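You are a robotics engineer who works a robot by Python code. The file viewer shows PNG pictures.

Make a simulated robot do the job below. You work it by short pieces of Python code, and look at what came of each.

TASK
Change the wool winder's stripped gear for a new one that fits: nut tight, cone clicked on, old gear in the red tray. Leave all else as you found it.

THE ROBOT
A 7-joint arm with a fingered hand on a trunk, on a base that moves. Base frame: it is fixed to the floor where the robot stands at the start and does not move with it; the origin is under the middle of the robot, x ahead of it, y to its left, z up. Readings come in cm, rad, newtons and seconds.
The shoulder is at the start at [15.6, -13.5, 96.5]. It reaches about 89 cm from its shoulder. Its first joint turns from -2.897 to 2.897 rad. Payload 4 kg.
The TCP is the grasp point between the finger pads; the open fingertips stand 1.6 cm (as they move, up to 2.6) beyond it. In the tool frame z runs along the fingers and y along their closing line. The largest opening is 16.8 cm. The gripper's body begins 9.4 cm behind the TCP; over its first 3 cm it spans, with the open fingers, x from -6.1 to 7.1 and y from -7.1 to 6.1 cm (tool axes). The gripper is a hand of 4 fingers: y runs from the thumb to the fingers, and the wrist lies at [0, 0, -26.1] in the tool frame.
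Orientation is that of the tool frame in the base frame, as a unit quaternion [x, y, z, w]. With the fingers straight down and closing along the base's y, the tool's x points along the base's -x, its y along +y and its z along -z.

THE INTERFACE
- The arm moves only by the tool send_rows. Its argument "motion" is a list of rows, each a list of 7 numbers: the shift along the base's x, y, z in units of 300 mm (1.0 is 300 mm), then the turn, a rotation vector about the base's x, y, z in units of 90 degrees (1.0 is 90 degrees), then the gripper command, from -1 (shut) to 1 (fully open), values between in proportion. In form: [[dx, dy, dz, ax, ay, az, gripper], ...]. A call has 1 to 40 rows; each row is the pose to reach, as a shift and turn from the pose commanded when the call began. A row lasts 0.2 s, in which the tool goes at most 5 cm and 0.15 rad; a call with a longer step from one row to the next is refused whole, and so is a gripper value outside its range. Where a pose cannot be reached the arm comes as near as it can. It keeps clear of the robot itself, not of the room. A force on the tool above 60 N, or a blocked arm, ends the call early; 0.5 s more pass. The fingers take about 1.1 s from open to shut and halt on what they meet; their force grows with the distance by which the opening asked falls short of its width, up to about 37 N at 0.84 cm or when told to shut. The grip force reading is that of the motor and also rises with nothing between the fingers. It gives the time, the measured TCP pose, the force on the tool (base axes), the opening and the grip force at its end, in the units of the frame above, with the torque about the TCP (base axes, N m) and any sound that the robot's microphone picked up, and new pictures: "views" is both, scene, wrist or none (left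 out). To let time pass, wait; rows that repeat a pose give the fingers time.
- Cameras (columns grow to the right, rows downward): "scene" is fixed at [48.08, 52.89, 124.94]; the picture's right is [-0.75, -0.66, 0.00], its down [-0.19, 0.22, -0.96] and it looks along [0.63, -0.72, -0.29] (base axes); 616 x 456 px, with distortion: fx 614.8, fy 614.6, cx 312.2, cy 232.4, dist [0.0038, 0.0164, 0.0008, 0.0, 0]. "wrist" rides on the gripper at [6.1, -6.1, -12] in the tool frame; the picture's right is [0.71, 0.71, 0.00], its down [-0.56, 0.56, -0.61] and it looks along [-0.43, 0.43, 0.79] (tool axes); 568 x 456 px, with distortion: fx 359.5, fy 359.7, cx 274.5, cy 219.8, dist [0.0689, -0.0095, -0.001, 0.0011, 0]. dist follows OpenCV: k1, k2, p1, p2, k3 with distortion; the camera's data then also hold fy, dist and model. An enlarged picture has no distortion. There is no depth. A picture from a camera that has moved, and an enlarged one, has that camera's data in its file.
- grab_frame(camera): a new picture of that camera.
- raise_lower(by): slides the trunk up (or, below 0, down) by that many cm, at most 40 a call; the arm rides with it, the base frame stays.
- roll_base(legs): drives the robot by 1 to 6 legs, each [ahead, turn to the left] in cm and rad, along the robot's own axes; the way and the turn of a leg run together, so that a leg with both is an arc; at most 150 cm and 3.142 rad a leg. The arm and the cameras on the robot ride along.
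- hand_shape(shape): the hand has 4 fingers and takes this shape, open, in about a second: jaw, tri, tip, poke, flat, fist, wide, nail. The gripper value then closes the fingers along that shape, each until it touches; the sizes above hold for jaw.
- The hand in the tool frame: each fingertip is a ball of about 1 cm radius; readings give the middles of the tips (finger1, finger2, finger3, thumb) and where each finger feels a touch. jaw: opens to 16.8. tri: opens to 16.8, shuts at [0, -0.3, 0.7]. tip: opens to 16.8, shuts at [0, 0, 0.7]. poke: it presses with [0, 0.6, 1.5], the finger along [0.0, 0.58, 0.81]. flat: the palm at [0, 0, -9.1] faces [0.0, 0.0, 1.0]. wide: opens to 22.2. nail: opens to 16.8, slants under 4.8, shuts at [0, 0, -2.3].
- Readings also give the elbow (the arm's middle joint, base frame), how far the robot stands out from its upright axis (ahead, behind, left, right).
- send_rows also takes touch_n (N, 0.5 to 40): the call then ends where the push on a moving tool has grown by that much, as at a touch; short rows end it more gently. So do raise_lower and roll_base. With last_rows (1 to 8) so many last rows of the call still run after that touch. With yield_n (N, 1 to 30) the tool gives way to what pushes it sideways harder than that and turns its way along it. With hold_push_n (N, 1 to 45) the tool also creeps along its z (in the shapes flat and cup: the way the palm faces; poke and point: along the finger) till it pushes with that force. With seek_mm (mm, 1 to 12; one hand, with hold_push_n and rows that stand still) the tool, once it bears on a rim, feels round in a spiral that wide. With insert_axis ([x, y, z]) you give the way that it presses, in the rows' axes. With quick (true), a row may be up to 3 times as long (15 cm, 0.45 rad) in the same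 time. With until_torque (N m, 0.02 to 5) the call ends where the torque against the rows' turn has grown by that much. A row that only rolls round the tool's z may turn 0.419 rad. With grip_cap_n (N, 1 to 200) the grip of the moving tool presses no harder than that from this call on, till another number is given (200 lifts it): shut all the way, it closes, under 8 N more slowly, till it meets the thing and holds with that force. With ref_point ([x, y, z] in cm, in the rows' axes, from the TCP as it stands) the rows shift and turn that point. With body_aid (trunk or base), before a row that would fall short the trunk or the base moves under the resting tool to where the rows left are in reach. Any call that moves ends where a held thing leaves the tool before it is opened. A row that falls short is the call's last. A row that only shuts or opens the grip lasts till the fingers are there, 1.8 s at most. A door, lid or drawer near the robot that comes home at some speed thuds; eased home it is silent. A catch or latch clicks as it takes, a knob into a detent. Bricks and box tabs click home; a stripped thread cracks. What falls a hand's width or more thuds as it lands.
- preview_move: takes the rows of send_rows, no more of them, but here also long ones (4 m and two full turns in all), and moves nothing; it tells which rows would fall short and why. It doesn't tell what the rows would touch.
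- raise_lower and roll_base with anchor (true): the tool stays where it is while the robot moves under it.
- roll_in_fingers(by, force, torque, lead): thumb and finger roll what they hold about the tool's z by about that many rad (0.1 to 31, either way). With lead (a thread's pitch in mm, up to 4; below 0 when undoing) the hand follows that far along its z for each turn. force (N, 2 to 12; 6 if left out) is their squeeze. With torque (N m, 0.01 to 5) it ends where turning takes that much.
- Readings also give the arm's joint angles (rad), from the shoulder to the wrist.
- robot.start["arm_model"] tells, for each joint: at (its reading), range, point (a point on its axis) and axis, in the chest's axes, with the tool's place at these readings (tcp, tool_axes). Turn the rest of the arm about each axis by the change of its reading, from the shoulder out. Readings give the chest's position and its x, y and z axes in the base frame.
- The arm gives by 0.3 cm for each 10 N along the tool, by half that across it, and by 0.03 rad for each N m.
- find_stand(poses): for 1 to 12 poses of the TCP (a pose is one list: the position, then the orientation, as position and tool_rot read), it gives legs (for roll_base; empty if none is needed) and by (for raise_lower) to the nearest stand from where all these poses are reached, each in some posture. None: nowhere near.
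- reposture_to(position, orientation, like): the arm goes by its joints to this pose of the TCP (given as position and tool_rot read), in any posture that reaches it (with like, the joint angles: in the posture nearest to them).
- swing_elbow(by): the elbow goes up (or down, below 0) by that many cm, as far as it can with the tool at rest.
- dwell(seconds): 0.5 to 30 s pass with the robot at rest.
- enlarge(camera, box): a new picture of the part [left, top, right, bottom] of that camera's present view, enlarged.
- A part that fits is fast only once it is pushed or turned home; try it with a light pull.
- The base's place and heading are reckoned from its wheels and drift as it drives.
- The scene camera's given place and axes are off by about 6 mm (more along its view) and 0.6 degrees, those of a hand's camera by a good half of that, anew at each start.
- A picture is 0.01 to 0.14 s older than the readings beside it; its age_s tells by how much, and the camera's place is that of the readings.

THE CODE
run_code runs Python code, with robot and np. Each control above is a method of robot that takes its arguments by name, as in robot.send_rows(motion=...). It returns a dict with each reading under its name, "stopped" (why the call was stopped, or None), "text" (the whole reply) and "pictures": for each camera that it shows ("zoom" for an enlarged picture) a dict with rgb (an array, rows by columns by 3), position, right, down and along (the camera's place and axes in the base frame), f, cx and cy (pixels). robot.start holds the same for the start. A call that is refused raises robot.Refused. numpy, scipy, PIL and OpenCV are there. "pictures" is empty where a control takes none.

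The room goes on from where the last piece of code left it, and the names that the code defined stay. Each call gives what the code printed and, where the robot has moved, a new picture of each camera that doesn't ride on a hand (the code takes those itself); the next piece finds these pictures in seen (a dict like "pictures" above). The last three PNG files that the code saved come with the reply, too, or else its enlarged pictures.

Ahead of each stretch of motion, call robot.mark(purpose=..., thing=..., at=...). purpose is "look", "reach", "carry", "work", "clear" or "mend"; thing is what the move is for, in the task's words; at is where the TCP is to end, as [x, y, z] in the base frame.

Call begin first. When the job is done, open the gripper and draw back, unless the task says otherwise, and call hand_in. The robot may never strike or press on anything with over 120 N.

Request:
begin()

```text
The code runs in /workdir/runs/start0.
time_s: 0.0
position: [42.73, -19.81, 111.17]
tool_rot: [0.001, 1.0, 0.0, 0.0]
wrist_force: [0.2, 0.5, -0.5]
ft_torque: [0.0, -0.01, 0.01]
finger_gap: 16.78
finger_force: 0.0
shape: jaw
fingertips: [[9.31, -0.01, 0.72], [0.02, 9.33, 0.69], [-9.25, -0.01, 0.74], [-0.02, -9.32, 0.7]]
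joint angles: [0.953, -0.724, -0.147, 1.621, -0.002, 1.667, -1.798]
elbow: [15.12, -13.64, 130.98]
trunk travel left (down, up): [-52.9, 6.1]
robot x, y, heading: [0.25, -0.07, 0.001]
stands out: [53.3, 25.5, 26.7, 30.3]
chest position: [-0.03, -0.06, 104.4]
chest axes: [[1.0, 0.0, 0.0], [0.0, 1.0, 0.0], [0.0, 0.0, 1.0]]
at 0 s; pictures: scene
```

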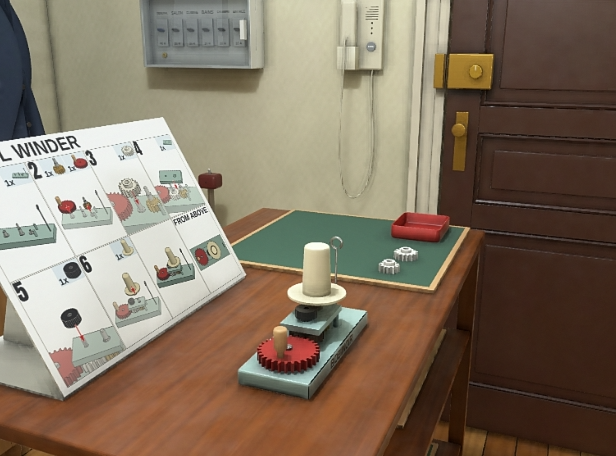

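```python
from PIL import Image
import json
print(robot.start.keys())
for k,v in robot.start.items():
    if k!='pictures': print(k, v)
print({k:{kk:vv for kk,vv in v.items() if kk!='rgb'} for k,v in robot.start['pictures'].items()})
def save(p,name):
    Image.fromarray(p['rgb']).save(name)
r=robot.enlarge(camera='scene',box=[0,110,250,410]); save(r['pictures']['zoom'],'a.png'); print(r['pictures']['zoom']['rgb'].shape)
r=robot.enlarge(camera='scene',box=[220,225,400,405]); save(r['pictures']['zoom'],'b.png')
r=robot.grab_frame(camera='wrist'); save(r['pictures']['wrist'],'c.png')
print({kk:vv for kk,vv in r['pictures']['wrist'].items() if kk!='rgb'})
```

```text
dict_keys(['stopped', 'text', 'time_s', 'position', 'tool_rot', 'wrist_force', 'ft_torque', 'finger_gap', 'finger_force', 'shape', 'fingertips', 'joint angles', 'elbow', 'trunk travel left (down, up)', 'robot x, y, heading', 'stands out', 'chest position', 'chest axes', 'pictures', 'arm_model'])
stopped None
text time_s: 0.0
position: [42.73, -19.81, 111.17]
tool_rot: [0.001, 1.0, 0.0, 0.0]
wrist_force: [0.2, 0.5, -0.5]
ft_torque: [0.0, -0.01, 0.01]
finger_gap: 16.78
finger_force: 0.0
shape: jaw
fingertips: [[9.31, -0.01, 0.72], [0.02, 9.33, 0.69], [-9.25, -0.01, 0.74], [-0.02, -9.32, 0.7]]
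joint angles: [0.953, -0.724, -0.147, 1.621, -0.002, 1.667, -1.798]
elbow: [15.12, -13.64, 130.98]
trunk travel left (down, up): [-52.9, 6.1]
robot x, y, heading: [0.25, -0.07, 0.001]
stands out: [53.3, 25.5, 26.7, 30.3]
chest position: [-0.03, -0.06, 104.4]
chest axes: [[1.0, 0.0, 0.0], [0.0, 1.0, 0.0], [0.0, 0.0, 1.0]]
time_s 0.0
position [42.73, -19.81, 111.17]
tool_rot [0.001, 1.0, 0.0, 0.0]
wrist_force [0.2, 0.5, -0.5]
ft_torque [0.0, -0.01, 0.01]
finger_gap 16.78
finger_force 0.0
shape jaw
fingertips [[9.31, -0.01, 0.72], [0.02, 9.33, 0.69], [-9.25, -0.01, 0.74], [-0.02, -9.32, 0.7]]
joint angles [0.953, -0.724, -0.147, 1.621, -0.002, 1.667, -1.798]
elbow [15.12, -13.64, 130.98]
trunk travel left (down, up) [-52.9, 6.1]
robot x, y, heading [0.25, -0.07, 0.001]
stands out [53.3, 25.5, 26.7, 30.3]
chest position [-0.03, -0.06, 104.4]
chest axes [[1.0, 0.0, 0.0], [0.0, 1.0, 0.0], [0.0, 0.0, 1.0]]
arm_model {'at': [0.95295, -0.72501, -0.14696, 1.62089, -0.0014, 1.66766, -1.79751], 'range': [[-2.86234, 2.86234], [-2.35619, 2.35619], [-1.46608, 2.05949], [0.03491, 2.56563], [-1.46608, 1.46608], [-2.00713, 2.00713], [-3.00197, 3.00197]], 'point': [[6.0, 0.0, -15.97], [15.62, -13.53, -7.97], [15.62, -13.53, 0.01], [15.34, -13.46, 26.48], [35.51, -18.14, 32.1], [42.77, -19.82, 32.82], [42.77, -19.82, 25.82]], 'axis': [[0.0, 0.0, -1.0], [0.0, 0.0, -1.0], [0.226, 0.9741, 0.0], [0.226, 0.9741, 0.0], [0.0942, -0.0219, -0.9953], [0.2247, 0.9744, -0.0002], [0.0, -0.0002, -1.0]], 'slides': [False, False, False, False, False, False, False], 'tcp': [42.77, -19.82, 6.75], 'tool_axes': [[-1.0, 0.0, 0.0], [0.0, 1.0, -0.0002], [0.0, -0.0002, -1.0]]}
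{'scene': {'position': array([ 48.08,  52.89, 124.94]), 'right': array([-0.7521, -0.6591,  0.    ]), 'down': array([-0.1934,  0.2207, -0.956 ]), 'along': array([ 0.6301, -0.719 , -0.2934]), 'f': 614.8, 'cx': 312.2, 'cy': 232.4, 'fy': 614.6, 'dist': array([0.0038, 0.0164, 0.0008, 0.    , 0.    ]), 'model': 'radial', 'age_s': 0.119}, 'wrist': {'position': array([ 36.69, -26.06, 123.08]), 'right': array([-7.082e-01,  7.060e-01,  5.000e-04]), 'down': array([0.5571, 0.5585, 0.6144]), 'along': array([ 0.4335,  0.4356, -0.789 ]), 'f': 359.5, 'cx': 274.5, 'cy': 219.8, 'fy': 359.7, 'dist': array([ 0.0689, -0.0095, -0.001 ,  0.0011,  0.    ]), 'model': 'radial', 'age_s': 0.108}}
(456, 616, 3)
{'position': array([ 36.69, -26.06, 123.08]), 'right': array([-7.082e-01,  7.060e-01,  5.000e-04]), 'down': array([0.5571, 0.5585, 0.6144]), 'along': array([ 0.4335,  0.4356, -0.789 ]), 'f': 359.5, 'cx': 274.5, 'cy': 219.8, 'fy': 359.7, 'dist': array([ 0.0689, -0.0095, -0.001 ,  0.0011,  0.    ]), 'model': 'radial', 'age_s': 0.108}
at 0 s; pictures: a.png, b.png, c.png
```

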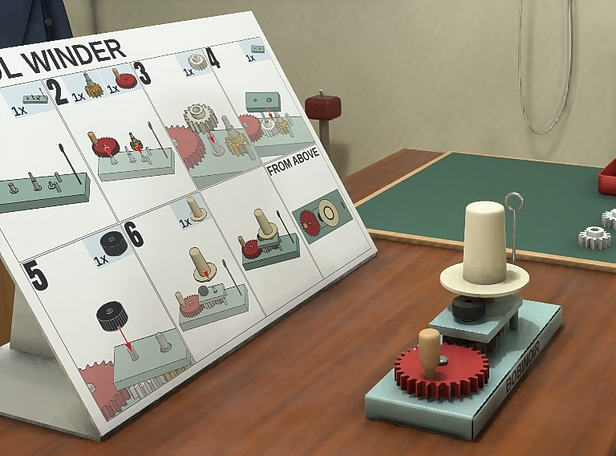

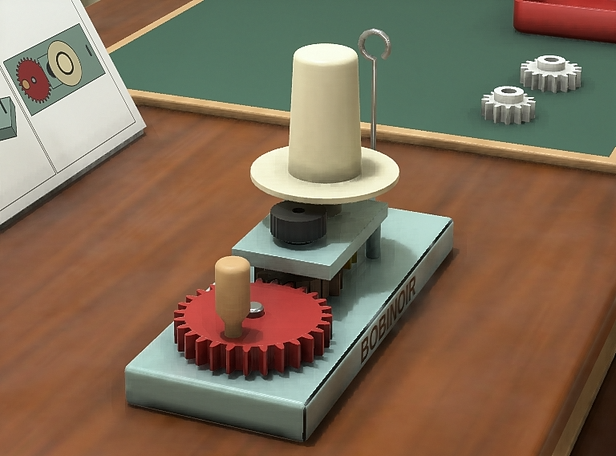

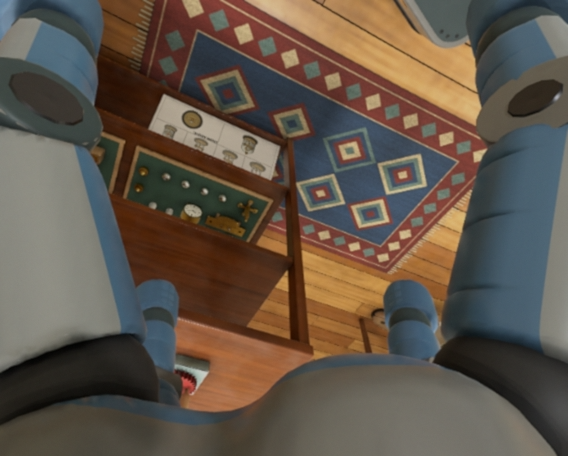

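```python
def zoom(cam,box,name):
    r=robot.enlarge(camera=cam,box=box); p=r['pictures']['zoom']; save(p,name); return p
z=zoom('scene',[0,130,130,270],'a.png')
z=zoom('scene',[90,130,220,250],'b.png')
z=zoom('scene',[10,240,170,400],'c.png')
```

```text
at 0 s; pictures: a.png, b.png, c.png
```

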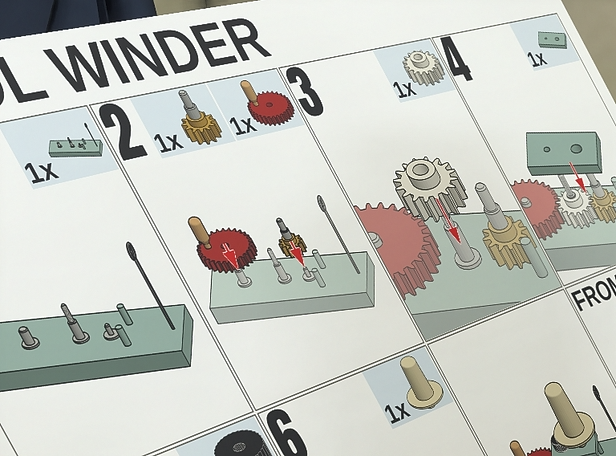

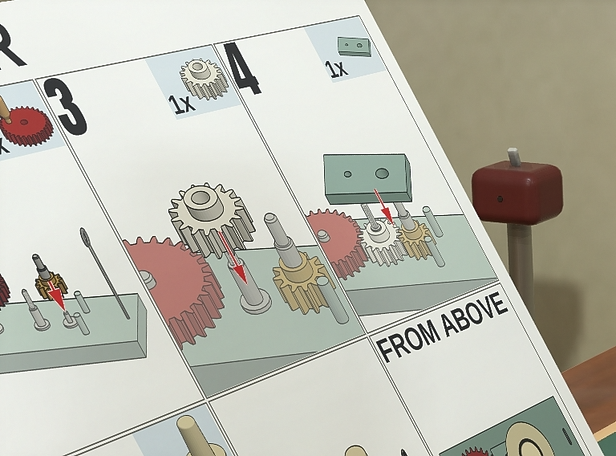

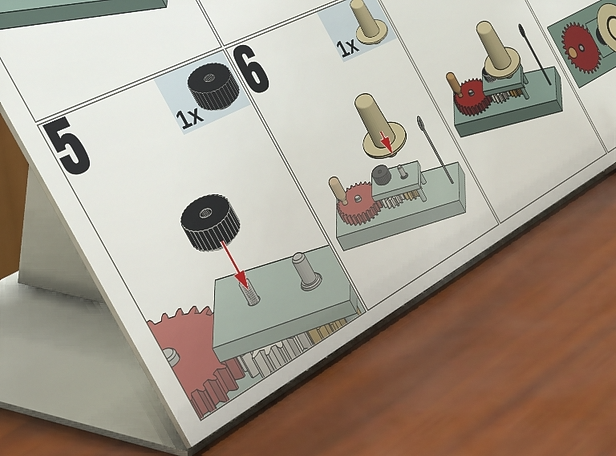

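```python
z1=zoom('scene',[365,230,435,282],'a.png')
z2=zoom('scene',[270,280,370,354],'b.png')
z3=zoom('scene',[140,200,250,300],'c.png')
print({kk:vv for kk,vv in z1.items() if kk!='rgb'})
```

```text
{'position': array([ 48.08,  52.89, 124.94]), 'right': array([-0.7521, -0.6591,  0.    ]), 'down': array([-0.1934,  0.2207, -0.956 ]), 'along': array([ 0.6301, -0.719 , -0.2934]), 'f': 5382.9, 'cx': -460.5, 'cy': 21.4, 'age_s': 0.119}
at 0 s; pictures: a.png, b.png, c.png
```

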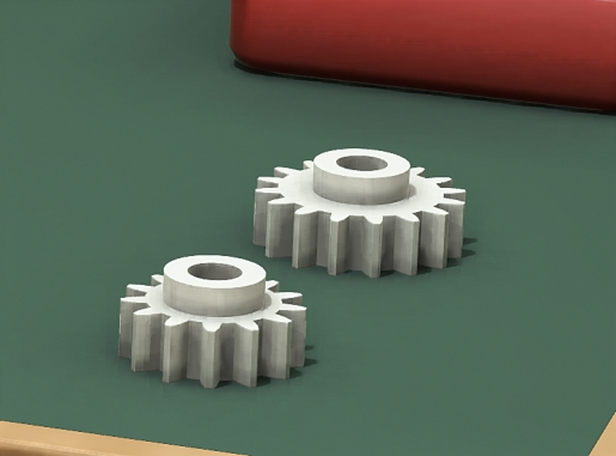

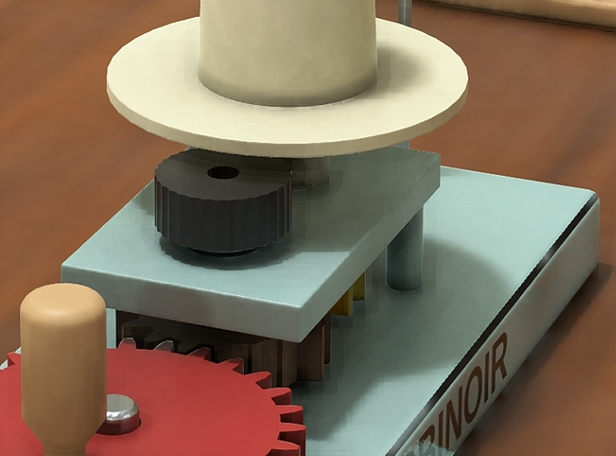

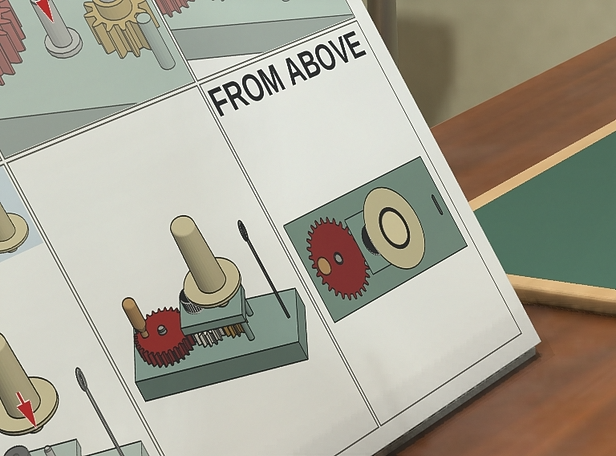

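```python
import cv2
S0=robot.grab_frame(camera='scene')['pictures']['scene']
W0=robot.grab_frame(camera='wrist')['pictures']['wrist']
zw=zoom('wrist',[150,310,330,420],'a.png')
zs=zoom('scene',[225,315,345,404],'b.png')
Image.fromarray(S0['rgb']).resize((1232,912),Image.LANCZOS).save('c.png')
print({kk:vv for kk,vv in zw.items() if kk!='rgb'}, zw['rgb'].shape)
print({kk:vv for kk,vv in zs.items() if kk!='rgb'})
def ray(p,u,v):
    fx=p['f']; fy=p.get('fy',fx)
    if 'dist' in p and p['dist'] is not None:
        K=np.array([[fx,0,p['cx']],[0,fy,p['cy']],[0,0,1]])
        x,y=cv2.undistortPoints(np.array([[[u,v]]],float),K,np.array(p['dist'],float))[0,0]
    else:
        x,y=(u-p['cx'])/fx,(v-p['cy'])/fy
    d=np.array(p['along'])+x*np.array(p['right'])+y*np.array(p['down'])
    return np.array(p['position'],float), d/np.linalg.norm(d)
def onz(p,u,v,z):
    o,d=ray(p,u,v); return o+d*(z-o[2])/d[2]
def proj(p,X):
    X=np.array(X,float)-p['position']
    x=X@p['right']/(X@p['along']); y=X@p['down']/(X@p['along'])
    if 'dist' in p and p['dist'] is not None:
        k1,k2,p1,p2,k3=p['dist']; r2=x*x+y*y; k=1+k1*r2+k2*r2*r2+k3*r2**3
        x,y=x*k+2*p1*x*y+p2*(r2+2*x*x), y*k+p1*(r2+2*y*y)+2*p2*x*y
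    return np.array([p['cx']+p['f']*x,p['cy']+p.get('fy',p['f'])*y])
def tri(*obs):
    A=np.zeros((3,3));b=np.zeros(3);R=[]
    for p,u,v in obs:
        o,d=ray(p,u,v);M=np.eye(3)-np.outer(d,d);A+=M;b+=M@o;R.append((o,M))
    X=np.linalg.solve(A,b)
    return X,[round(float(np.linalg.norm(M@(X-o))),2) for o,M in R]
np.set_printoptions(precision=2,suppress=True)
```

```text
{'position': array([ 36.69, -26.06, 123.08]), 'right': array([-7.082e-01,  7.060e-01,  5.000e-04]), 'down': array([0.5571, 0.5585, 0.6144]), 'along': array([ 0.4335,  0.4356, -0.789 ]), 'f': 1144.5, 'cx': 392.2, 'cy': -228.4, 'age_s': 0.108} (453, 568, 3)
{'position': array([ 48.08,  52.89, 124.94]), 'right': array([-0.7521, -0.6591,  0.    ]), 'down': array([-0.1934,  0.2207, -0.956 ]), 'along': array([ 0.6301, -0.719 , -0.2934]), 'f': 3150.3, 'cx': 447.3, 'cy': -423.4, 'age_s': 0.119}
at 0 s; pictures: a.png, b.png, c.png
```

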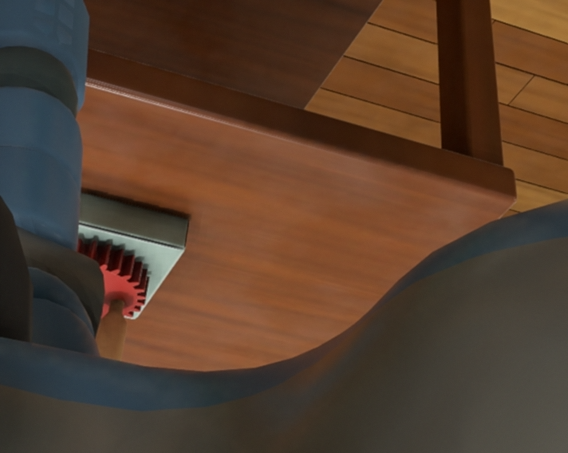

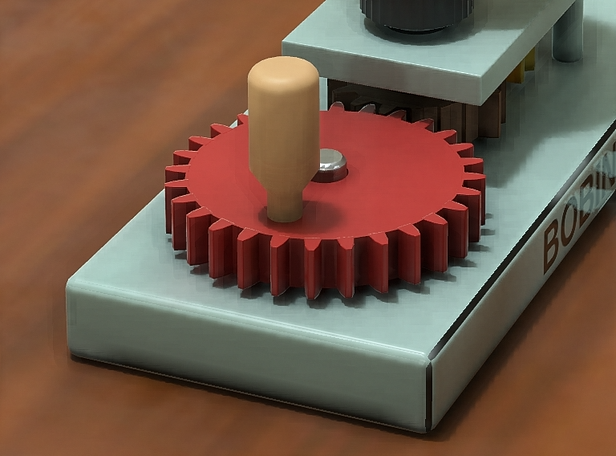

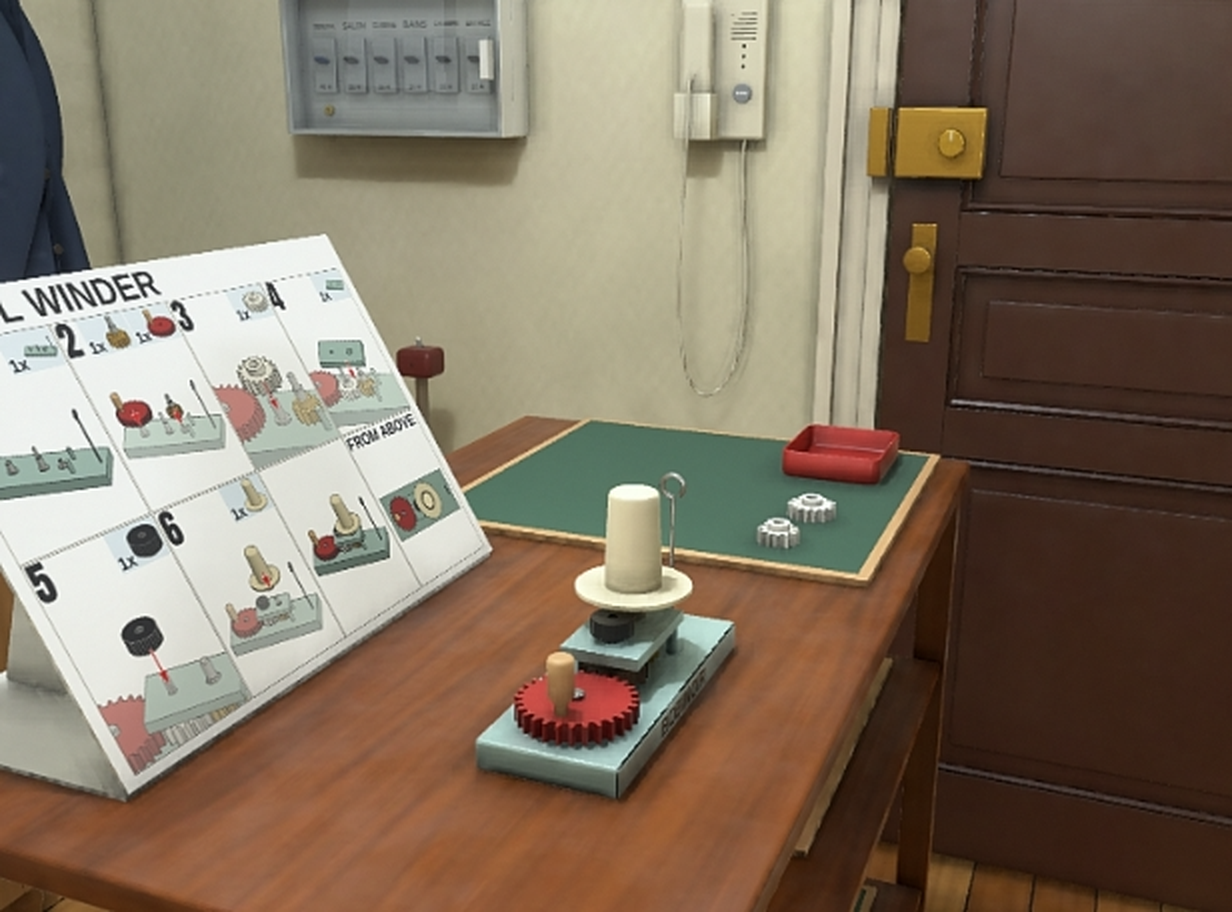

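```python
Xb,e=tri((zw,189,215),(zs,429,432)); print('corner bottom',Xb,e)
Xt,e=tri((zw,186,248),(zs,430,362)); print('corner top',Xt,e)
zt=Xb[2]
for n,(u,v) in dict(c1=(478,767),c2=(617,796),c3=(735,645),g1=(778,540),g2=(812,515),tray1=(783,475),tray2=(880,484),tray3=(899,458),mat1=(867,582),mat2=(940,456),mat3=(587,420),tabfar=(970,463),tabfar2=(526,416),tabnear=(765,912),sheet1=(128,797),sheet2=(492,553)).items():
    print(n,onz(S0,u/2-0.25,v/2-0.25,zt))
```

```text
corner bottom [87.52  8.37 87.19] [0.2, 0.2]
corner top [87.43  8.49 89.09] [0.11, 0.11]
c1 [96.17 10.96 87.19]
c2 [88.07  7.93 87.19]
c3 [ 94.67 -12.11  87.19]
g1 [104.44 -31.71  87.19]
g2 [105.82 -39.24  87.19]
tray1 [114.8  -47.71  87.19]
tray2 [105.84 -51.61  87.19]
tray3 [108.92 -60.9   87.19]
mat1 [ 93.66 -28.47  87.19]
mat2 [105.99 -64.47  87.19]
mat3 [144.65 -50.46  87.19]
tabfar [102.39 -64.2   87.19]
tabfar2 [151.44 -46.99  87.19]
tabnear [76.05 10.79 87.19]
sheet1 [108.5   25.89  87.19]
sheet2 [120.91 -13.09  87.19]
at 0 s; pictures: none, as the robot has not moved
```

```python
zA=zoom('scene',[230,228,380,400],'a.png')
print({kk:vv for kk,vv in zA.items() if kk!='rgb'}, zA['rgb'].shape)
zB=zoom('scene',[280,228,360,310],'b.png')
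print({kk:vv for kk,vv in zB.items() if kk!='rgb'}, zB['rgb'].shape)
zC=zoom('scene',[330,295,390,345],'c.png')
print({kk:vv for kk,vv in zC.items() if kk!='rgb'}, zC['rgb'].shape)
print(onz(S0,470,425,0),onz(S0,615,445,0))
```

```text
{'position': array([ 48.08,  52.89, 124.94]), 'right': array([-0.75, -0.66,  0.  ]), 'down': array([-0.19,  0.22, -0.96]), 'along': array([ 0.63, -0.72, -0.29]), 'f': 1629.2, 'cx': 327.0, 'cy': 11.6, 'age_s': 0.119} (456, 616, 3)
{'position': array([ 48.08,  52.89, 124.94]), 'right': array([-0.75, -0.66,  0.  ]), 'down': array([-0.19,  0.22, -0.96]), 'along': array([ 0.63, -0.72, -0.29]), 'f': 3414.7, 'cx': 264.7, 'cy': 24.4, 'age_s': 0.119} (456, 616, 3)
{'position': array([ 48.08,  52.89, 124.94]), 'right': array([-0.75, -0.66,  0.  ]), 'down': array([-0.19,  0.22, -0.96]), 'along': array([ 0.63, -0.72, -0.29]), 'f': 5603.4, 'cx': -127.6, 'cy': -570.7, 'age_s': 0.119} (456, 616, 3)
[ 127.57 -119.82   -0.  ] [  87.14 -141.06    0.  ]
at 0 s; pictures: a.png, b.png, c.png
```

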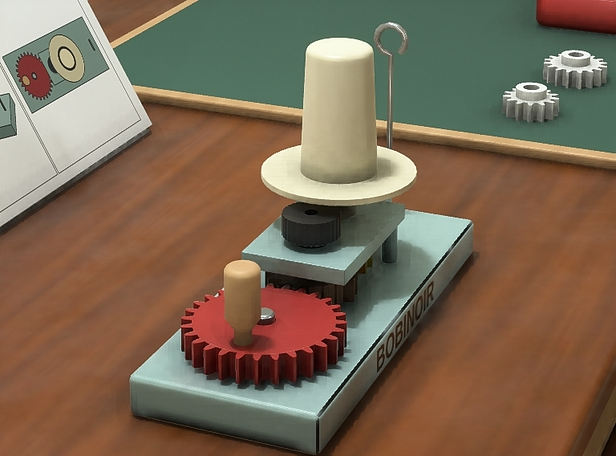

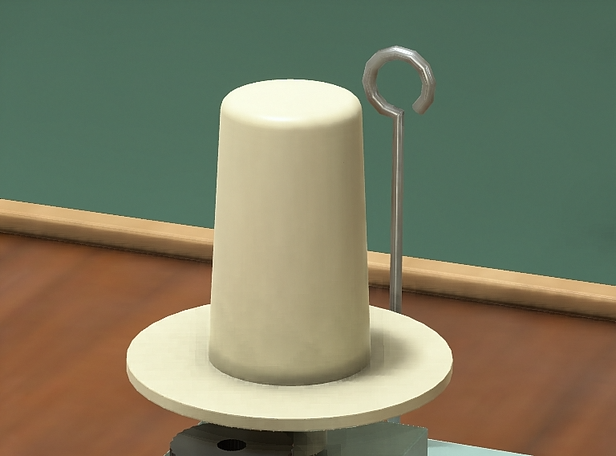

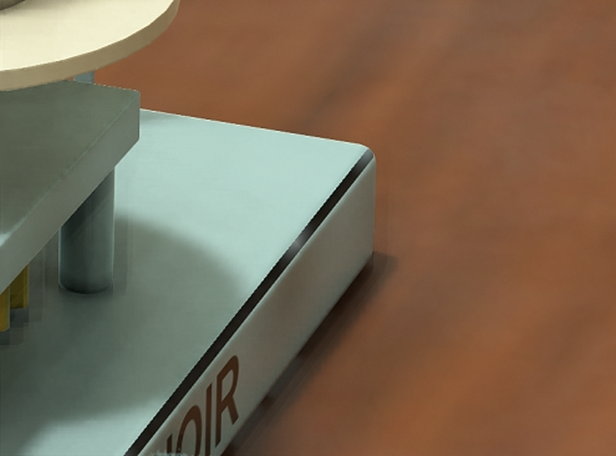

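```python
from scipy.spatial.transform import Rotation as Rot
c1=onz(zs,67,356,zt); c2=onz(zs,429,433,zt); c3=onz(zC,375,254,zt)
print(c1,c2,c3,np.linalg.norm(c1-c2),np.linalg.norm(c3-c2))
t=(c3-c2)/np.linalg.norm(c3-c2); n=np.array([-t[1],t[0],0]); print(t,n,np.degrees(np.arctan2(n[1],n[0])),(c1-c2)@t)
m0=(c1+c2)/2
def onplane(p,u,v,P,N):
    o,d=ray(p,u,v); return o+d*((P-o)@N)/(d@N)
for nm,(p,u,v) in dict(axle=(zs,328,157),nuttop=(zA,311,212),conetop=(zB,291,100),flange=(zB,290,358),wiretop=(zB,399,47),handletop=(zs,284,68)).items():
    X=onplane(p,u,v,m0,n); print(nm,X,'t',(X-m0)@t,'h',X[2]-zt, 'dist',(X-p['position'])@p['along'])
```

```text
[96.02 11.23 87.19] [87.78  8.19 87.19] [ 94.53 -11.95  87.19] 8.78636345960206 21.240230104306082
[ 0.32 -0.95  0.  ] [0.95 0.32 0.  ] 18.530662076225624 -0.26225412969899964
axle [93.34  5.42 90.83] t 4.525974079471072 h 3.634804847507752 dist 72.66056665932432
nuttop [94.99  0.5  93.53] t 9.711026995999985 h 6.334060841679744 dist 76.44169681879801
conetop [ 96.1   -2.81 100.58] t 13.202329540210286 h 13.387152879505763 dist 77.45156442324713
flange [96.09 -2.79 94.28] t 13.178513151615917 h 7.086082608888859 dist 79.27929295916631
wiretop [98.32 -9.45 99.81] t 20.202265583568153 h 12.618413431420535 dist 83.8508876791085
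handletop [92.63  7.54 94.08] t 2.2896129651710155 h 6.892950729513672 dist 69.73220998393928
at 0 s; pictures: none, as the robot has not moved
```

```python
def projN(p,X):
    X=np.asarray(X,float)-p['position']
    w=X@p['along']; x=X@p['right']/w; y=X@p['down']/w
    if p.get('dist') is not None:
        k1,k2,p1,p2,k3=p['dist']; r2=x*x+y*y; k=1+k1*r2+k2*r2*r2+k3*r2**3
        bad=r2>1.6
        x,y=x*k+2*p1*x*y+p2*(r2+2*x*x), y*k+p1*(r2+2*y*y)+2*p2*x*y
        x=np.where(bad,1e3,x)
    u=p['cx']+p['f']*x; v=p['cy']+p.get('fy',p['f'])*y
    u=np.where(w>0,u,-1e4)
    return u,v
def ortho(p,C,ex,ey,half,z,N=700):
    # picture: up = ex, left = ey
    a=np.linspace(half,-half,N)
    A,B=np.meshgrid(a,a,indexing='ij')
    X=np.array([C[0],C[1],z])+A[...,None]*np.array(ex)+B[...,None]*np.array(ey)
    u,v=projN(p,X)
    return cv2.remap(p['rgb'],u.astype(np.float32),v.astype(np.float32),cv2.INTER_CUBIC)
im=ortho(W0,[60,-20],[1,0,0],[0,1,0],120,0); im2=ortho(S0,[60,-20],[1,0,0],[0,1,0],120,0)
im=np.where(im.sum(2,keepdims=True)>0,im,im2).copy()
def px(x,y): return (int((120-(y+20))/240*700),int((120-(x-60))/240*700))
cv2.circle(im,px(0,0),int(26/240*700),(255,255,0),1); cv2.circle(im,px(51,-26),int(26/240*700),(0,255,0),1)
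cv2.line(im,px(76,10.8),px(102.4,-64.2),(255,0,255),1)
Image.fromarray(im).save('a.png')
def Rdown(yaw):  # tool y points at azimuth yaw (deg)
    y=np.array([np.cos(np.radians(yaw)),np.sin(np.radians(yaw)),0]); z=np.array([0,0,-1.]); return Rot.from_matrix(np.c_[np.cross(y,z),y,z])
q=list(Rdown(18.5).as_quat())
print(robot.find_stand(poses=[[96.1,-2.8,98]+q,[96.1,-2.8,112]+q,[95,0.5,90]+q,[112,-54.5,90]+q,[106,-39,88]+q])['text'])
```

```text
legs: [[0.0, -0.278], [54.6, 0.0], [0.0, 0.539]]
by: 0.0
at 0 s; pictures: scene, a.png
```

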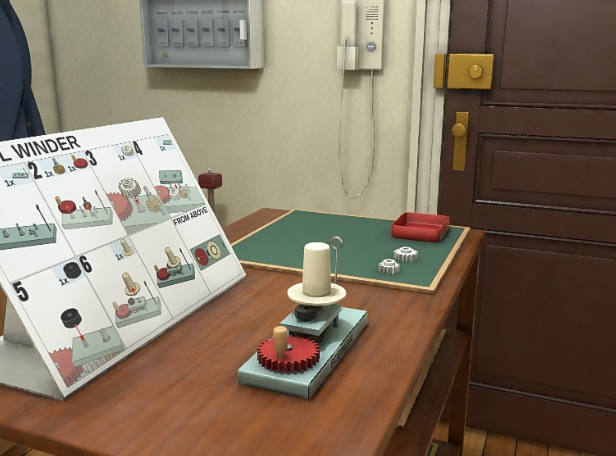

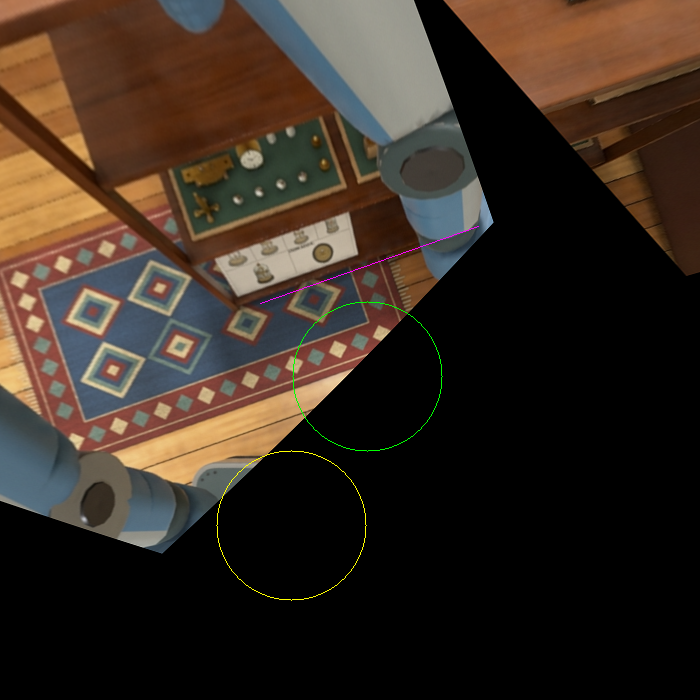

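```python
from scipy.optimize import least_squares
def drive(p,legs,N=20):
    x,y,h=p; out=[]
    for a,b in legs:
        for i in range(N):
            x+=a/N*np.cos(h+b/N/2); y+=a/N*np.sin(h+b/N/2); h+=b/N; out.append((x,y,h))
    return np.array(out)
goal=m0+24*t-48*n; H=np.radians(18.5); print(goal)
def legs_of(v): return [[6,-v[0]],[v[1],0],[v[2],H+v[0]]]
for last in (22,30,38):
    f=lambda v: drive((0.25,-0.07,0.001),[[6,-v[0]],[v[1],0],[last,H+v[0]]])[-1,:2]-goal[:2]
    s=least_squares(f,[0.6,30]); L=[[6,-s.x[0]],[s.x[1],0],[last,H+s.x[0]]]
    P=drive((0.25,-0.07,0.001),L)
    cl=min(-14.7-((np.array([x+a*np.cos(h)-b*np.sin(h),y+a*np.sin(h)+b*np.cos(h),0])-m0)@n) for x,y,h in P for a,b in((25,24),(25,-24)))
    print(np.round(L,3).tolist(),cl)
```

```text
[ 54.02 -28.3   87.19]
[[6.0, -0.686], [35.504, 0.0], [22.0, 1.009]] 8.215844217022173
[[6.0, -0.768], [28.479, 0.0], [30.0, 1.091]] 8.28884640187734
[[6.0, -0.863], [21.444, 0.0], [38.0, 1.186]] 8.288846401903722
at 0 s; pictures: none, as the robot has not moved
```

```python
robot.mark(purpose='reach',thing='wool winder',at=[100.8,-33.5,111.2])
r=robot.roll_base(legs=[[6.0,-0.686],[35.5,0.0],[22.0,1.009]])
print(r['text'])
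W1=robot.grab_frame(camera='wrist')['pictures']['wrist']; save(W1,'a.png')
```

```text
time_s: 6.6
position: [101.15, -32.9, 111.37]
tool_rot: [-0.167, 0.986, 0.0, 0.001]
wrist_force: [0.0, 1.1, -0.2]
ft_torque: [-0.03, 0.01, -0.01]
finger_gap: 16.78
finger_force: 0.1
shape: jaw
fingertips: [[9.31, -0.01, 0.72], [0.02, 9.33, 0.69], [-9.25, -0.01, 0.74], [-0.02, -9.32, 0.7]]
joint angles: [0.939, -0.712, -0.112, 1.604, -0.023, 1.658, -1.777]
elbow: [74.11, -35.67, 131.07]
trunk travel left (down, up): [-52.9, 6.1]
robot x, y, heading: [54.23, -27.85, 0.334]
stands out: [53.1, 26.0, 26.7, 30.2]
chest position: [53.55, -28.54, 104.58]
chest axes: [[0.9444, 0.3286, 0.01], [-0.3287, 0.9445, -0.0004], [-0.0095, -0.0029, 1.0]]
at 7 s; pictures: scene, a.png
```

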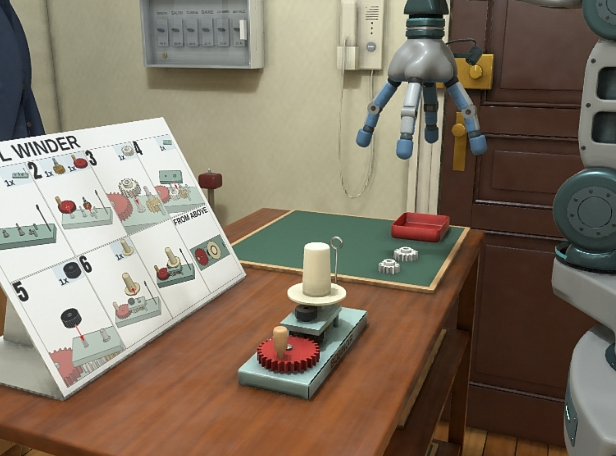

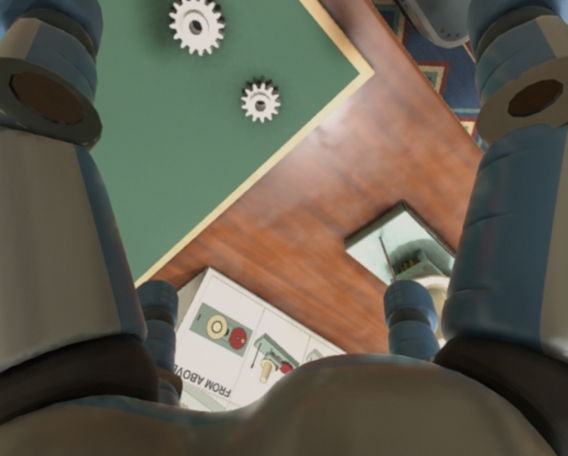

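```python
S1=seen['scene']
R1=r
zg=zoom('wrist',[155,0,305,130],'a.png')
ze=zoom('wrist',[330,190,470,330],'b.png')
zh=zoom('scene',[345,60,500,175],'c.png')
for p in (zg,ze,zh): print({kk:vv for kk,vv in p.items() if kk!='rgb'}, p['rgb'].shape)
```

```text
{'position': array([ 97.53, -40.71, 123.3 ]), 'right': array([-0.9 ,  0.43,  0.  ]), 'down': array([0.34, 0.71, 0.62]), 'along': array([ 0.27,  0.55, -0.79]), 'f': 1297.8, 'cx': 442.7, 'cy': 773.2, 'age_s': 0.13} (453, 568, 3)
{'position': array([ 97.53, -40.71, 123.3 ]), 'right': array([-0.9 ,  0.43,  0.  ]), 'down': array([0.34, 0.71, 0.62]), 'along': array([ 0.27,  0.55, -0.79]), 'f': 1171.5, 'cx': -117.7, 'cy': 96.6, 'age_s': 0.13} (453, 568, 3)
{'position': array([ 48.08,  52.89, 124.94]), 'right': array([-0.75, -0.66,  0.  ]), 'down': array([-0.19,  0.22, -0.96]), 'along': array([ 0.63, -0.72, -0.29]), 'f': 2434.6, 'cx': -128.7, 'cy': 683.0, 'age_s': 0.107} (456, 616, 3)
at 7 s; pictures: a.png, b.png, c.png
```

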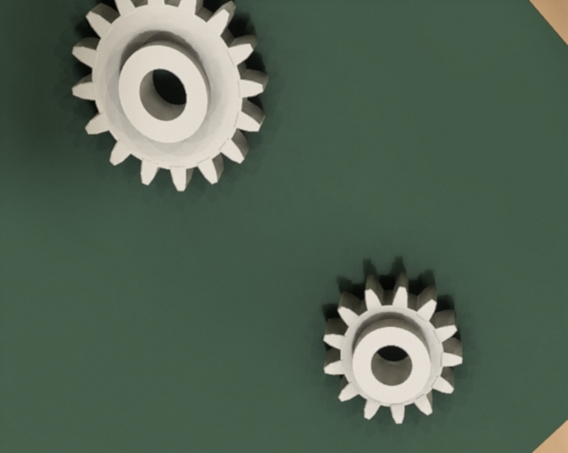

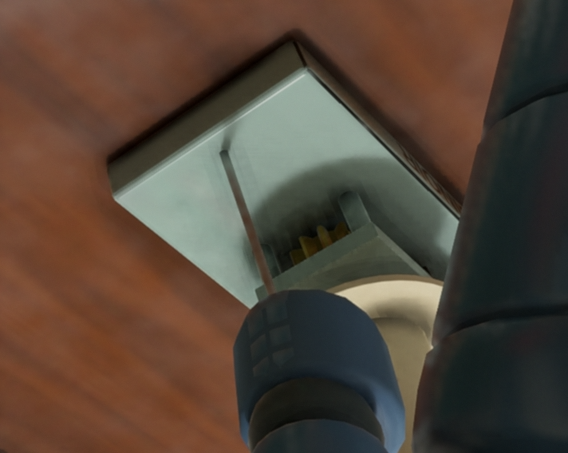

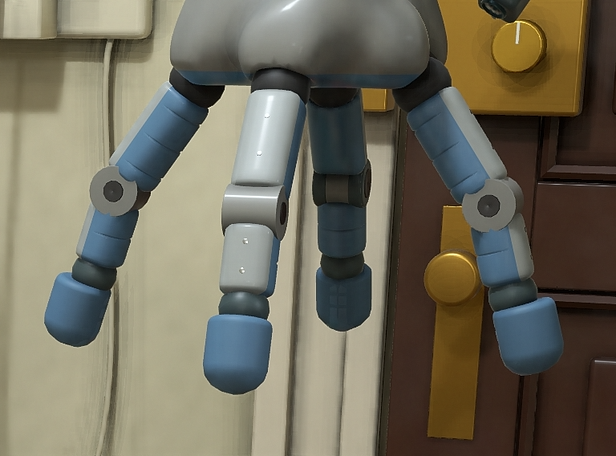

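```python
def Rof(r): return Rot.from_quat(r['tool_rot'])
def tipsW(r): return np.array(r['position'])+Rof(r).apply(np.array(r['fingertips']))
for X in tipsW(R1): print(X,proj(zh,X))
print('big hub',tri((zg,162,95),(z1,361,162)))
print('small hub',tri((zg,391,365),(z1,215,271)))
print('far corner top',tri((ze,306,68),(zC,372,152)))
print('far corner bot',tri((ze,294,40),(zC,375,254)))
for z in (87.0,87.5,88):
    print(z,onz(ze,306,68,z+1.9),onz(ze,113,197,z+1.9),onz(ze,225,152,z+1.9))
print('mat corner',tri((W1,375,71),(S0,433.3,291)))
print('sheet corner',tri((W1,209,267),(S0,245.7,275)))
```

```text
[ 92.36 -35.97 110.63] [512.06 315.3 ]
[ 98.06 -24.1  110.68] [223.04 334.74]
[109.89 -29.86 110.65] [ 62.39 290.32]
[104.24 -41.69 110.67] [326.24 273.45]
big hub (array([105.74, -38.21,  89.34]), [0.48, 0.48])
small hub (array([103.85, -30.17,  89.55]), [0.43, 0.43])
far corner top (array([ 94.51, -11.41,  89.2 ]), [0.23, 0.23])
far corner bot (array([ 94.45, -11.44,  87.5 ]), [0.25, 0.25])
87.0 [ 94.68 -10.99  88.9 ] [103.12  -7.95  88.9 ] [98.45 -8.32 88.9 ]
87.5 [ 94.72 -11.42  89.4 ] [103.04  -8.43  89.4 ] [98.43 -8.79 89.4 ]
88 [ 94.76 -11.85  89.9 ] [102.95  -8.9   89.9 ] [98.42 -9.26 89.9 ]
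mat corner (array([ 93.29, -27.53,  87.56]), [0.15, 0.15])
sheet corner (array([120.87, -12.67,  87.88]), [0.43, 0.43])
at 7 s; pictures: none, as the robot has not moved
```

```python
from scipy.spatial.transform import Slerp
LOG=[]
state={'r':R1}
def cur(): 
    r=state['r']; return np.array(r['position'],float),Rof(r)
def gap2g(gap): return float(np.clip(gap/16.8*2-1,-1,1))
def brief(r):
    print({k:r.get(k) for k in ('stopped','time_s','position','tool_rot','wrist_force','ft_torque','finger_gap','finger_force')})
    ex=[l for l in r['text'].split('\n') if not l.split(':')[0] in ('time_s','position','tool_rot','wrist_force','ft_torque','finger_gap','finger_force','shape','elbow','trunk travel left (down, up)','robot x, y, heading','stands out','chest position','chest axes')]
    print('   '+' | '.join(ex))
def send(rows,**kw):
    r=robot.send_rows(motion=[[float(x) for x in w] for w in rows],**kw); state['r']=r; LOG.append(r); brief(r); return r
def mkrows(way,g0,g1=None,R1_=None,vmax=3.6,wmax=0.11,nmin=3,gspan=(0,1),rspan=(0,1),P0=None,R0=None,rnd=0.0):
    p0,r0=cur()
    if P0 is not None: p0=np.array(P0,float)
    if R0 is not None: r0=R0
    pts=np.array([p0]+[np.array(w,float) for w in way])
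    if rnd>0 and len(pts)>2:
        out=[pts[0]]
        for i in range(1,len(pts)-1):
            a=pts[i-1]-pts[i]; b=pts[i+1]-pts[i]; la=np.linalg.norm(a); lb=np.linalg.norm(b)
            A=pts[i]+a/la*min(rnd,la*0.5); B=pts[i]+b/lb*min(rnd,lb*0.5)
            for s in np.linspace(0,1,9): out.append((1-s)**2*A+2*s*(1-s)*pts[i]+s*s*B)
        out.append(pts[-1]); pts=np.array(out)
    d=np.r_[0,np.cumsum(np.linalg.norm(np.diff(pts,axis=0),axis=1)+1e-9)]
    rv=np.zeros(3) if R1_ is None else (R1_*r0.inv()).as_rotvec()
    N=int(max(nmin,np.ceil(1.3*d[-1]/vmax),np.ceil(1.3*np.linalg.norm(rv)/wmax/(rspan[1]-rspan[0]))))
    if g1 is None: g1=g0
    w=np.array([min(1,(i+0.7)/max(1,N*0.25),(N-i-0.3)/max(1,N*0.25)) for i in range(N)]); S=np.cumsum(w)/w.sum()
    rows=[]
    for s in S:
        p=np.array([np.interp(s*d[-1],d,pts[:,k]) for k in range(3)])
        sr=np.clip((s-rspan[0])/(rspan[1]-rspan[0]),0,1); sg=np.clip((s-gspan[0])/(gspan[1]-gspan[0]),0,1)
        rows.append(list((p-p0)/30)+list(rv*sr/(np.pi/2))+[g0+(g1-g0)*sg])
    return rows
def wrist(name=None):
    p=robot.grab_frame(camera='wrist')['pictures']['wrist']
    if name: save(p,name)
    return p
YAW=18.5; RD=Rdown(YAW)
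rows=mkrows([[96.1,-2.3,109]],1,R1_=RD)
print(len(rows)); print(robot.preview_move(motion=[[float(x) for x in w] for w in rows])['text'])
```

```text
19
every row is in reach
fingertips at the last pose, as now bent (base frame): [[93.4, 6.6, 108.1], [105.1, 0.7, 108.1], [99.3, -11.1, 108.1], [87.5, -5.2, 108.1]]
at 7 s; pictures: scene
```

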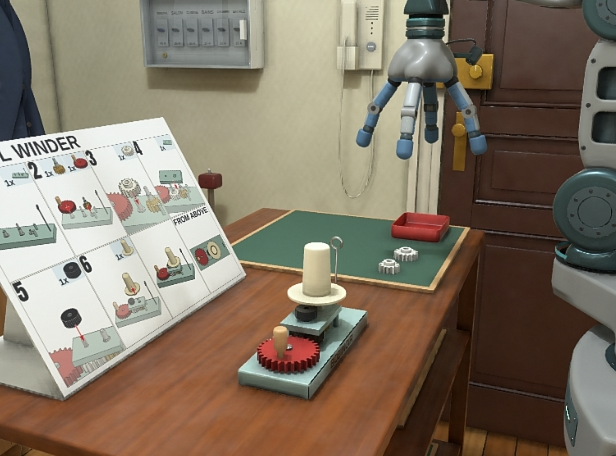

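```python
robot.mark(purpose='reach',thing='cone',at=[96.1,-2.3,98.5])
R2=send(rows)
W2=wrist('a.png')
z2w=zoom('wrist',[130,0,430,260],'b.png')
print({kk:vv for kk,vv in z2w.items() if kk!='rgb'})
print(R2['text'])
```

```text
{'stopped': None, 'time_s': 11.5, 'position': [96.11, -2.28, 108.74], 'tool_rot': [0.585, 0.811, -0.001, 0.004], 'wrist_force': [0.1, -0.3, -0.2], 'ft_torque': [0.01, 0.05, 0.02], 'finger_gap': 16.78, 'finger_force': 0.0}
   fingertips: [[9.31, -0.01, 0.72], [0.02, 9.33, 0.69], [-9.25, -0.01, 0.74], [-0.02, -9.32, 0.7]] | joint angles: [0.103, -0.597, -0.099, 1.684, 0.216, 1.566, 0.291] | joints allow a turn about the tool's z of: [3.84, -4.189]
{'position': array([ 88.46,   1.6 , 120.61]), 'right': array([ 0.45,  0.9 , -0.  ]), 'down': array([ 0.7 , -0.35,  0.62]), 'along': array([ 0.56, -0.28, -0.78]), 'f': 640.2, 'cx': 274.8, 'cy': 381.5, 'age_s': 0.118}
time_s: 11.5
position: [96.11, -2.28, 108.74]
tool_rot: [0.585, 0.811, -0.001, 0.004]
wrist_force: [0.1, -0.3, -0.2]
ft_torque: [0.01, 0.05, 0.02]
finger_gap: 16.78
finger_force: 0.0
shape: jaw
fingertips: [[9.31, -0.01, 0.72], [0.02, 9.33, 0.69], [-9.25, -0.01, 0.74], [-0.02, -9.32, 0.7]]
joint angles: [0.103, -0.597, -0.099, 1.684, 0.216, 1.566, 0.291]
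elbow: [77.03, -21.96, 131.01]
joints allow a turn about the tool's z of: [3.84, -4.189]
trunk travel left (down, up): [-52.9, 6.1]
robot x, y, heading: [54.23, -27.85, 0.334]
stands out: [58.4, 26.0, 26.7, 26.7]
chest position: [53.53, -28.57, 104.58]
chest axes: [[0.9444, 0.3286, 0.0102], [-0.3286, 0.9445, -0.0001], [-0.0097, -0.0033, 0.9999]]
at 12 s; pictures: scene, a.png, b.png
```

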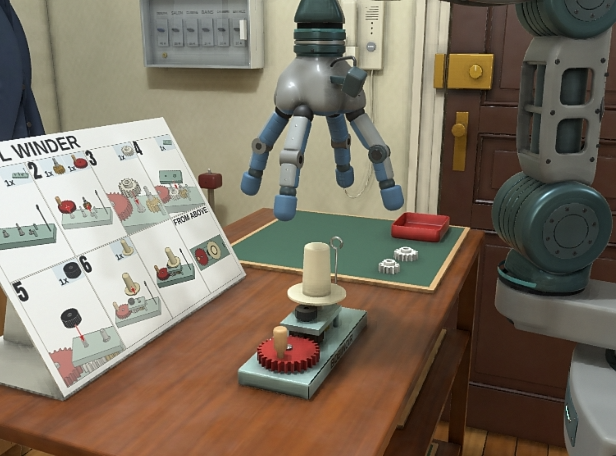

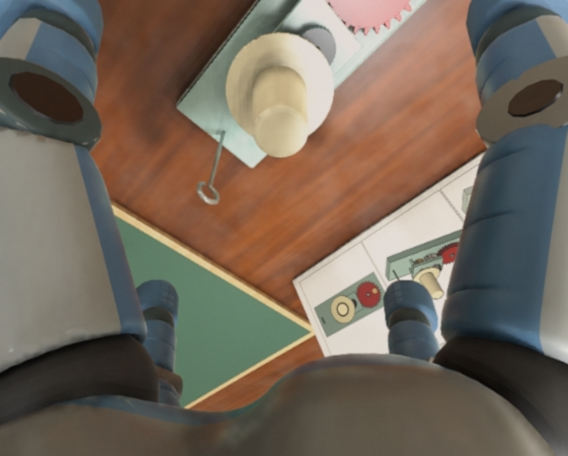

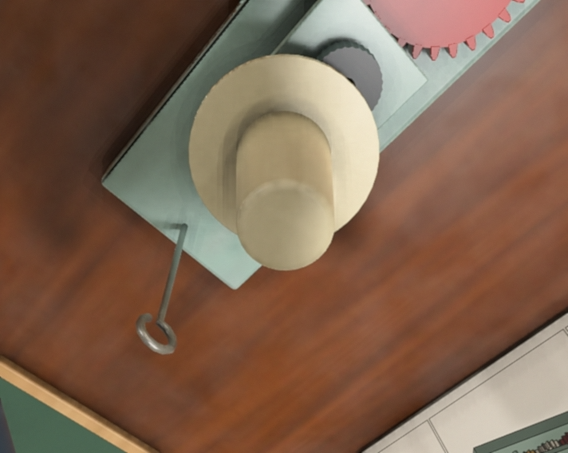

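```python
S2=seen['scene']
print('corner near',tri((ze,306,68),(z2w,103,182)))
print('corner far',tri((ze,113,197),(z2w,235,290)))
print('wire base',tri((ze,225,152),(z2w,184,226)))
print('sheet corner',tri((W1,209,267),(W2,293,281)))
def fitcirc(P):
    P=np.array(P)[:,:2]; A=np.c_[2*P,np.ones(len(P))]; s=np.linalg.lstsq(A,(P**2).sum(1),rcond=None)[0]
    c=s[:2]; rr=np.sqrt(s[2]+c@c); return c,rr,np.std(np.linalg.norm(P-c,axis=1))
for z in (94,94.5,95,95.5):
    print(z,fitcirc([onz(z2w,u,v,z) for u,v in [(189,152),(380,152),(285,54),(216,84),(352,84),(215,215),(354,214)]]))
for z in (100,100.5,101,101.5):
    print(z,fitcirc([onz(z2w,u,v,z) for u,v in [(237,222),(335,222),(286,271),(251,257),(321,257)]]))
zh2=zoom('scene',[230,150,410,283],'c.png')
for X in tipsW(R2): print(X,proj(zh2,X),proj(zh2,X-[0,0,1]))
za=zoom('wrist',[215,20,345,165],'a.png')
```

```text
corner near (array([ 95.03, -11.44,  89.55]), [0.32, 0.32])
corner far (array([103.29,  -8.48,  89.64]), [0.3, 0.3])
wire base (array([98.73, -8.99, 89.77]), [0.32, 0.32])
sheet corner (array([121.48, -12.3 ,  88.12]), [0.25, 0.25])
94 (array([96.9 , -2.19]), np.float64(3.9298808298175305), np.float64(0.022934737157877236))
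94.5 (array([96.74, -2.12]), np.float64(3.856038649625266), np.float64(0.022503795084256477))
95 (array([96.58, -2.05]), np.float64(3.7821964694333117), np.float64(0.0220728530106281))
95.5 (array([96.42, -1.98]), np.float64(3.7083542892402144), np.float64(0.02164191093701141))
100 (array([97.15, -2.31]), np.float64(1.6899608182387642), np.float64(0.006343280867985228))
100.5 (array([96.94, -2.22]), np.float64(1.6489622539891005), np.float64(0.006189392443241417))
101 (array([96.73, -2.12]), np.float64(1.6079636897477092), np.float64(0.006035504018493319))
101.5 (array([96.52, -2.03]), np.float64(1.5669651254984078), np.float64(0.005881615593756276))
[ 93.17   6.55 107.95] [175.   196.84] [175.46 227.22]
[104.96   0.68 108.08] [ 56.38 110.11] [ 57.22 136.33]
[ 99.02 -11.07 108.07] [378.35  83.47] [378.01 108.3 ]
[ 87.28  -5.24 108.01] [541.22 157.67] [540.16 186.2 ]
at 12 s; pictures: c.png, a.png
```

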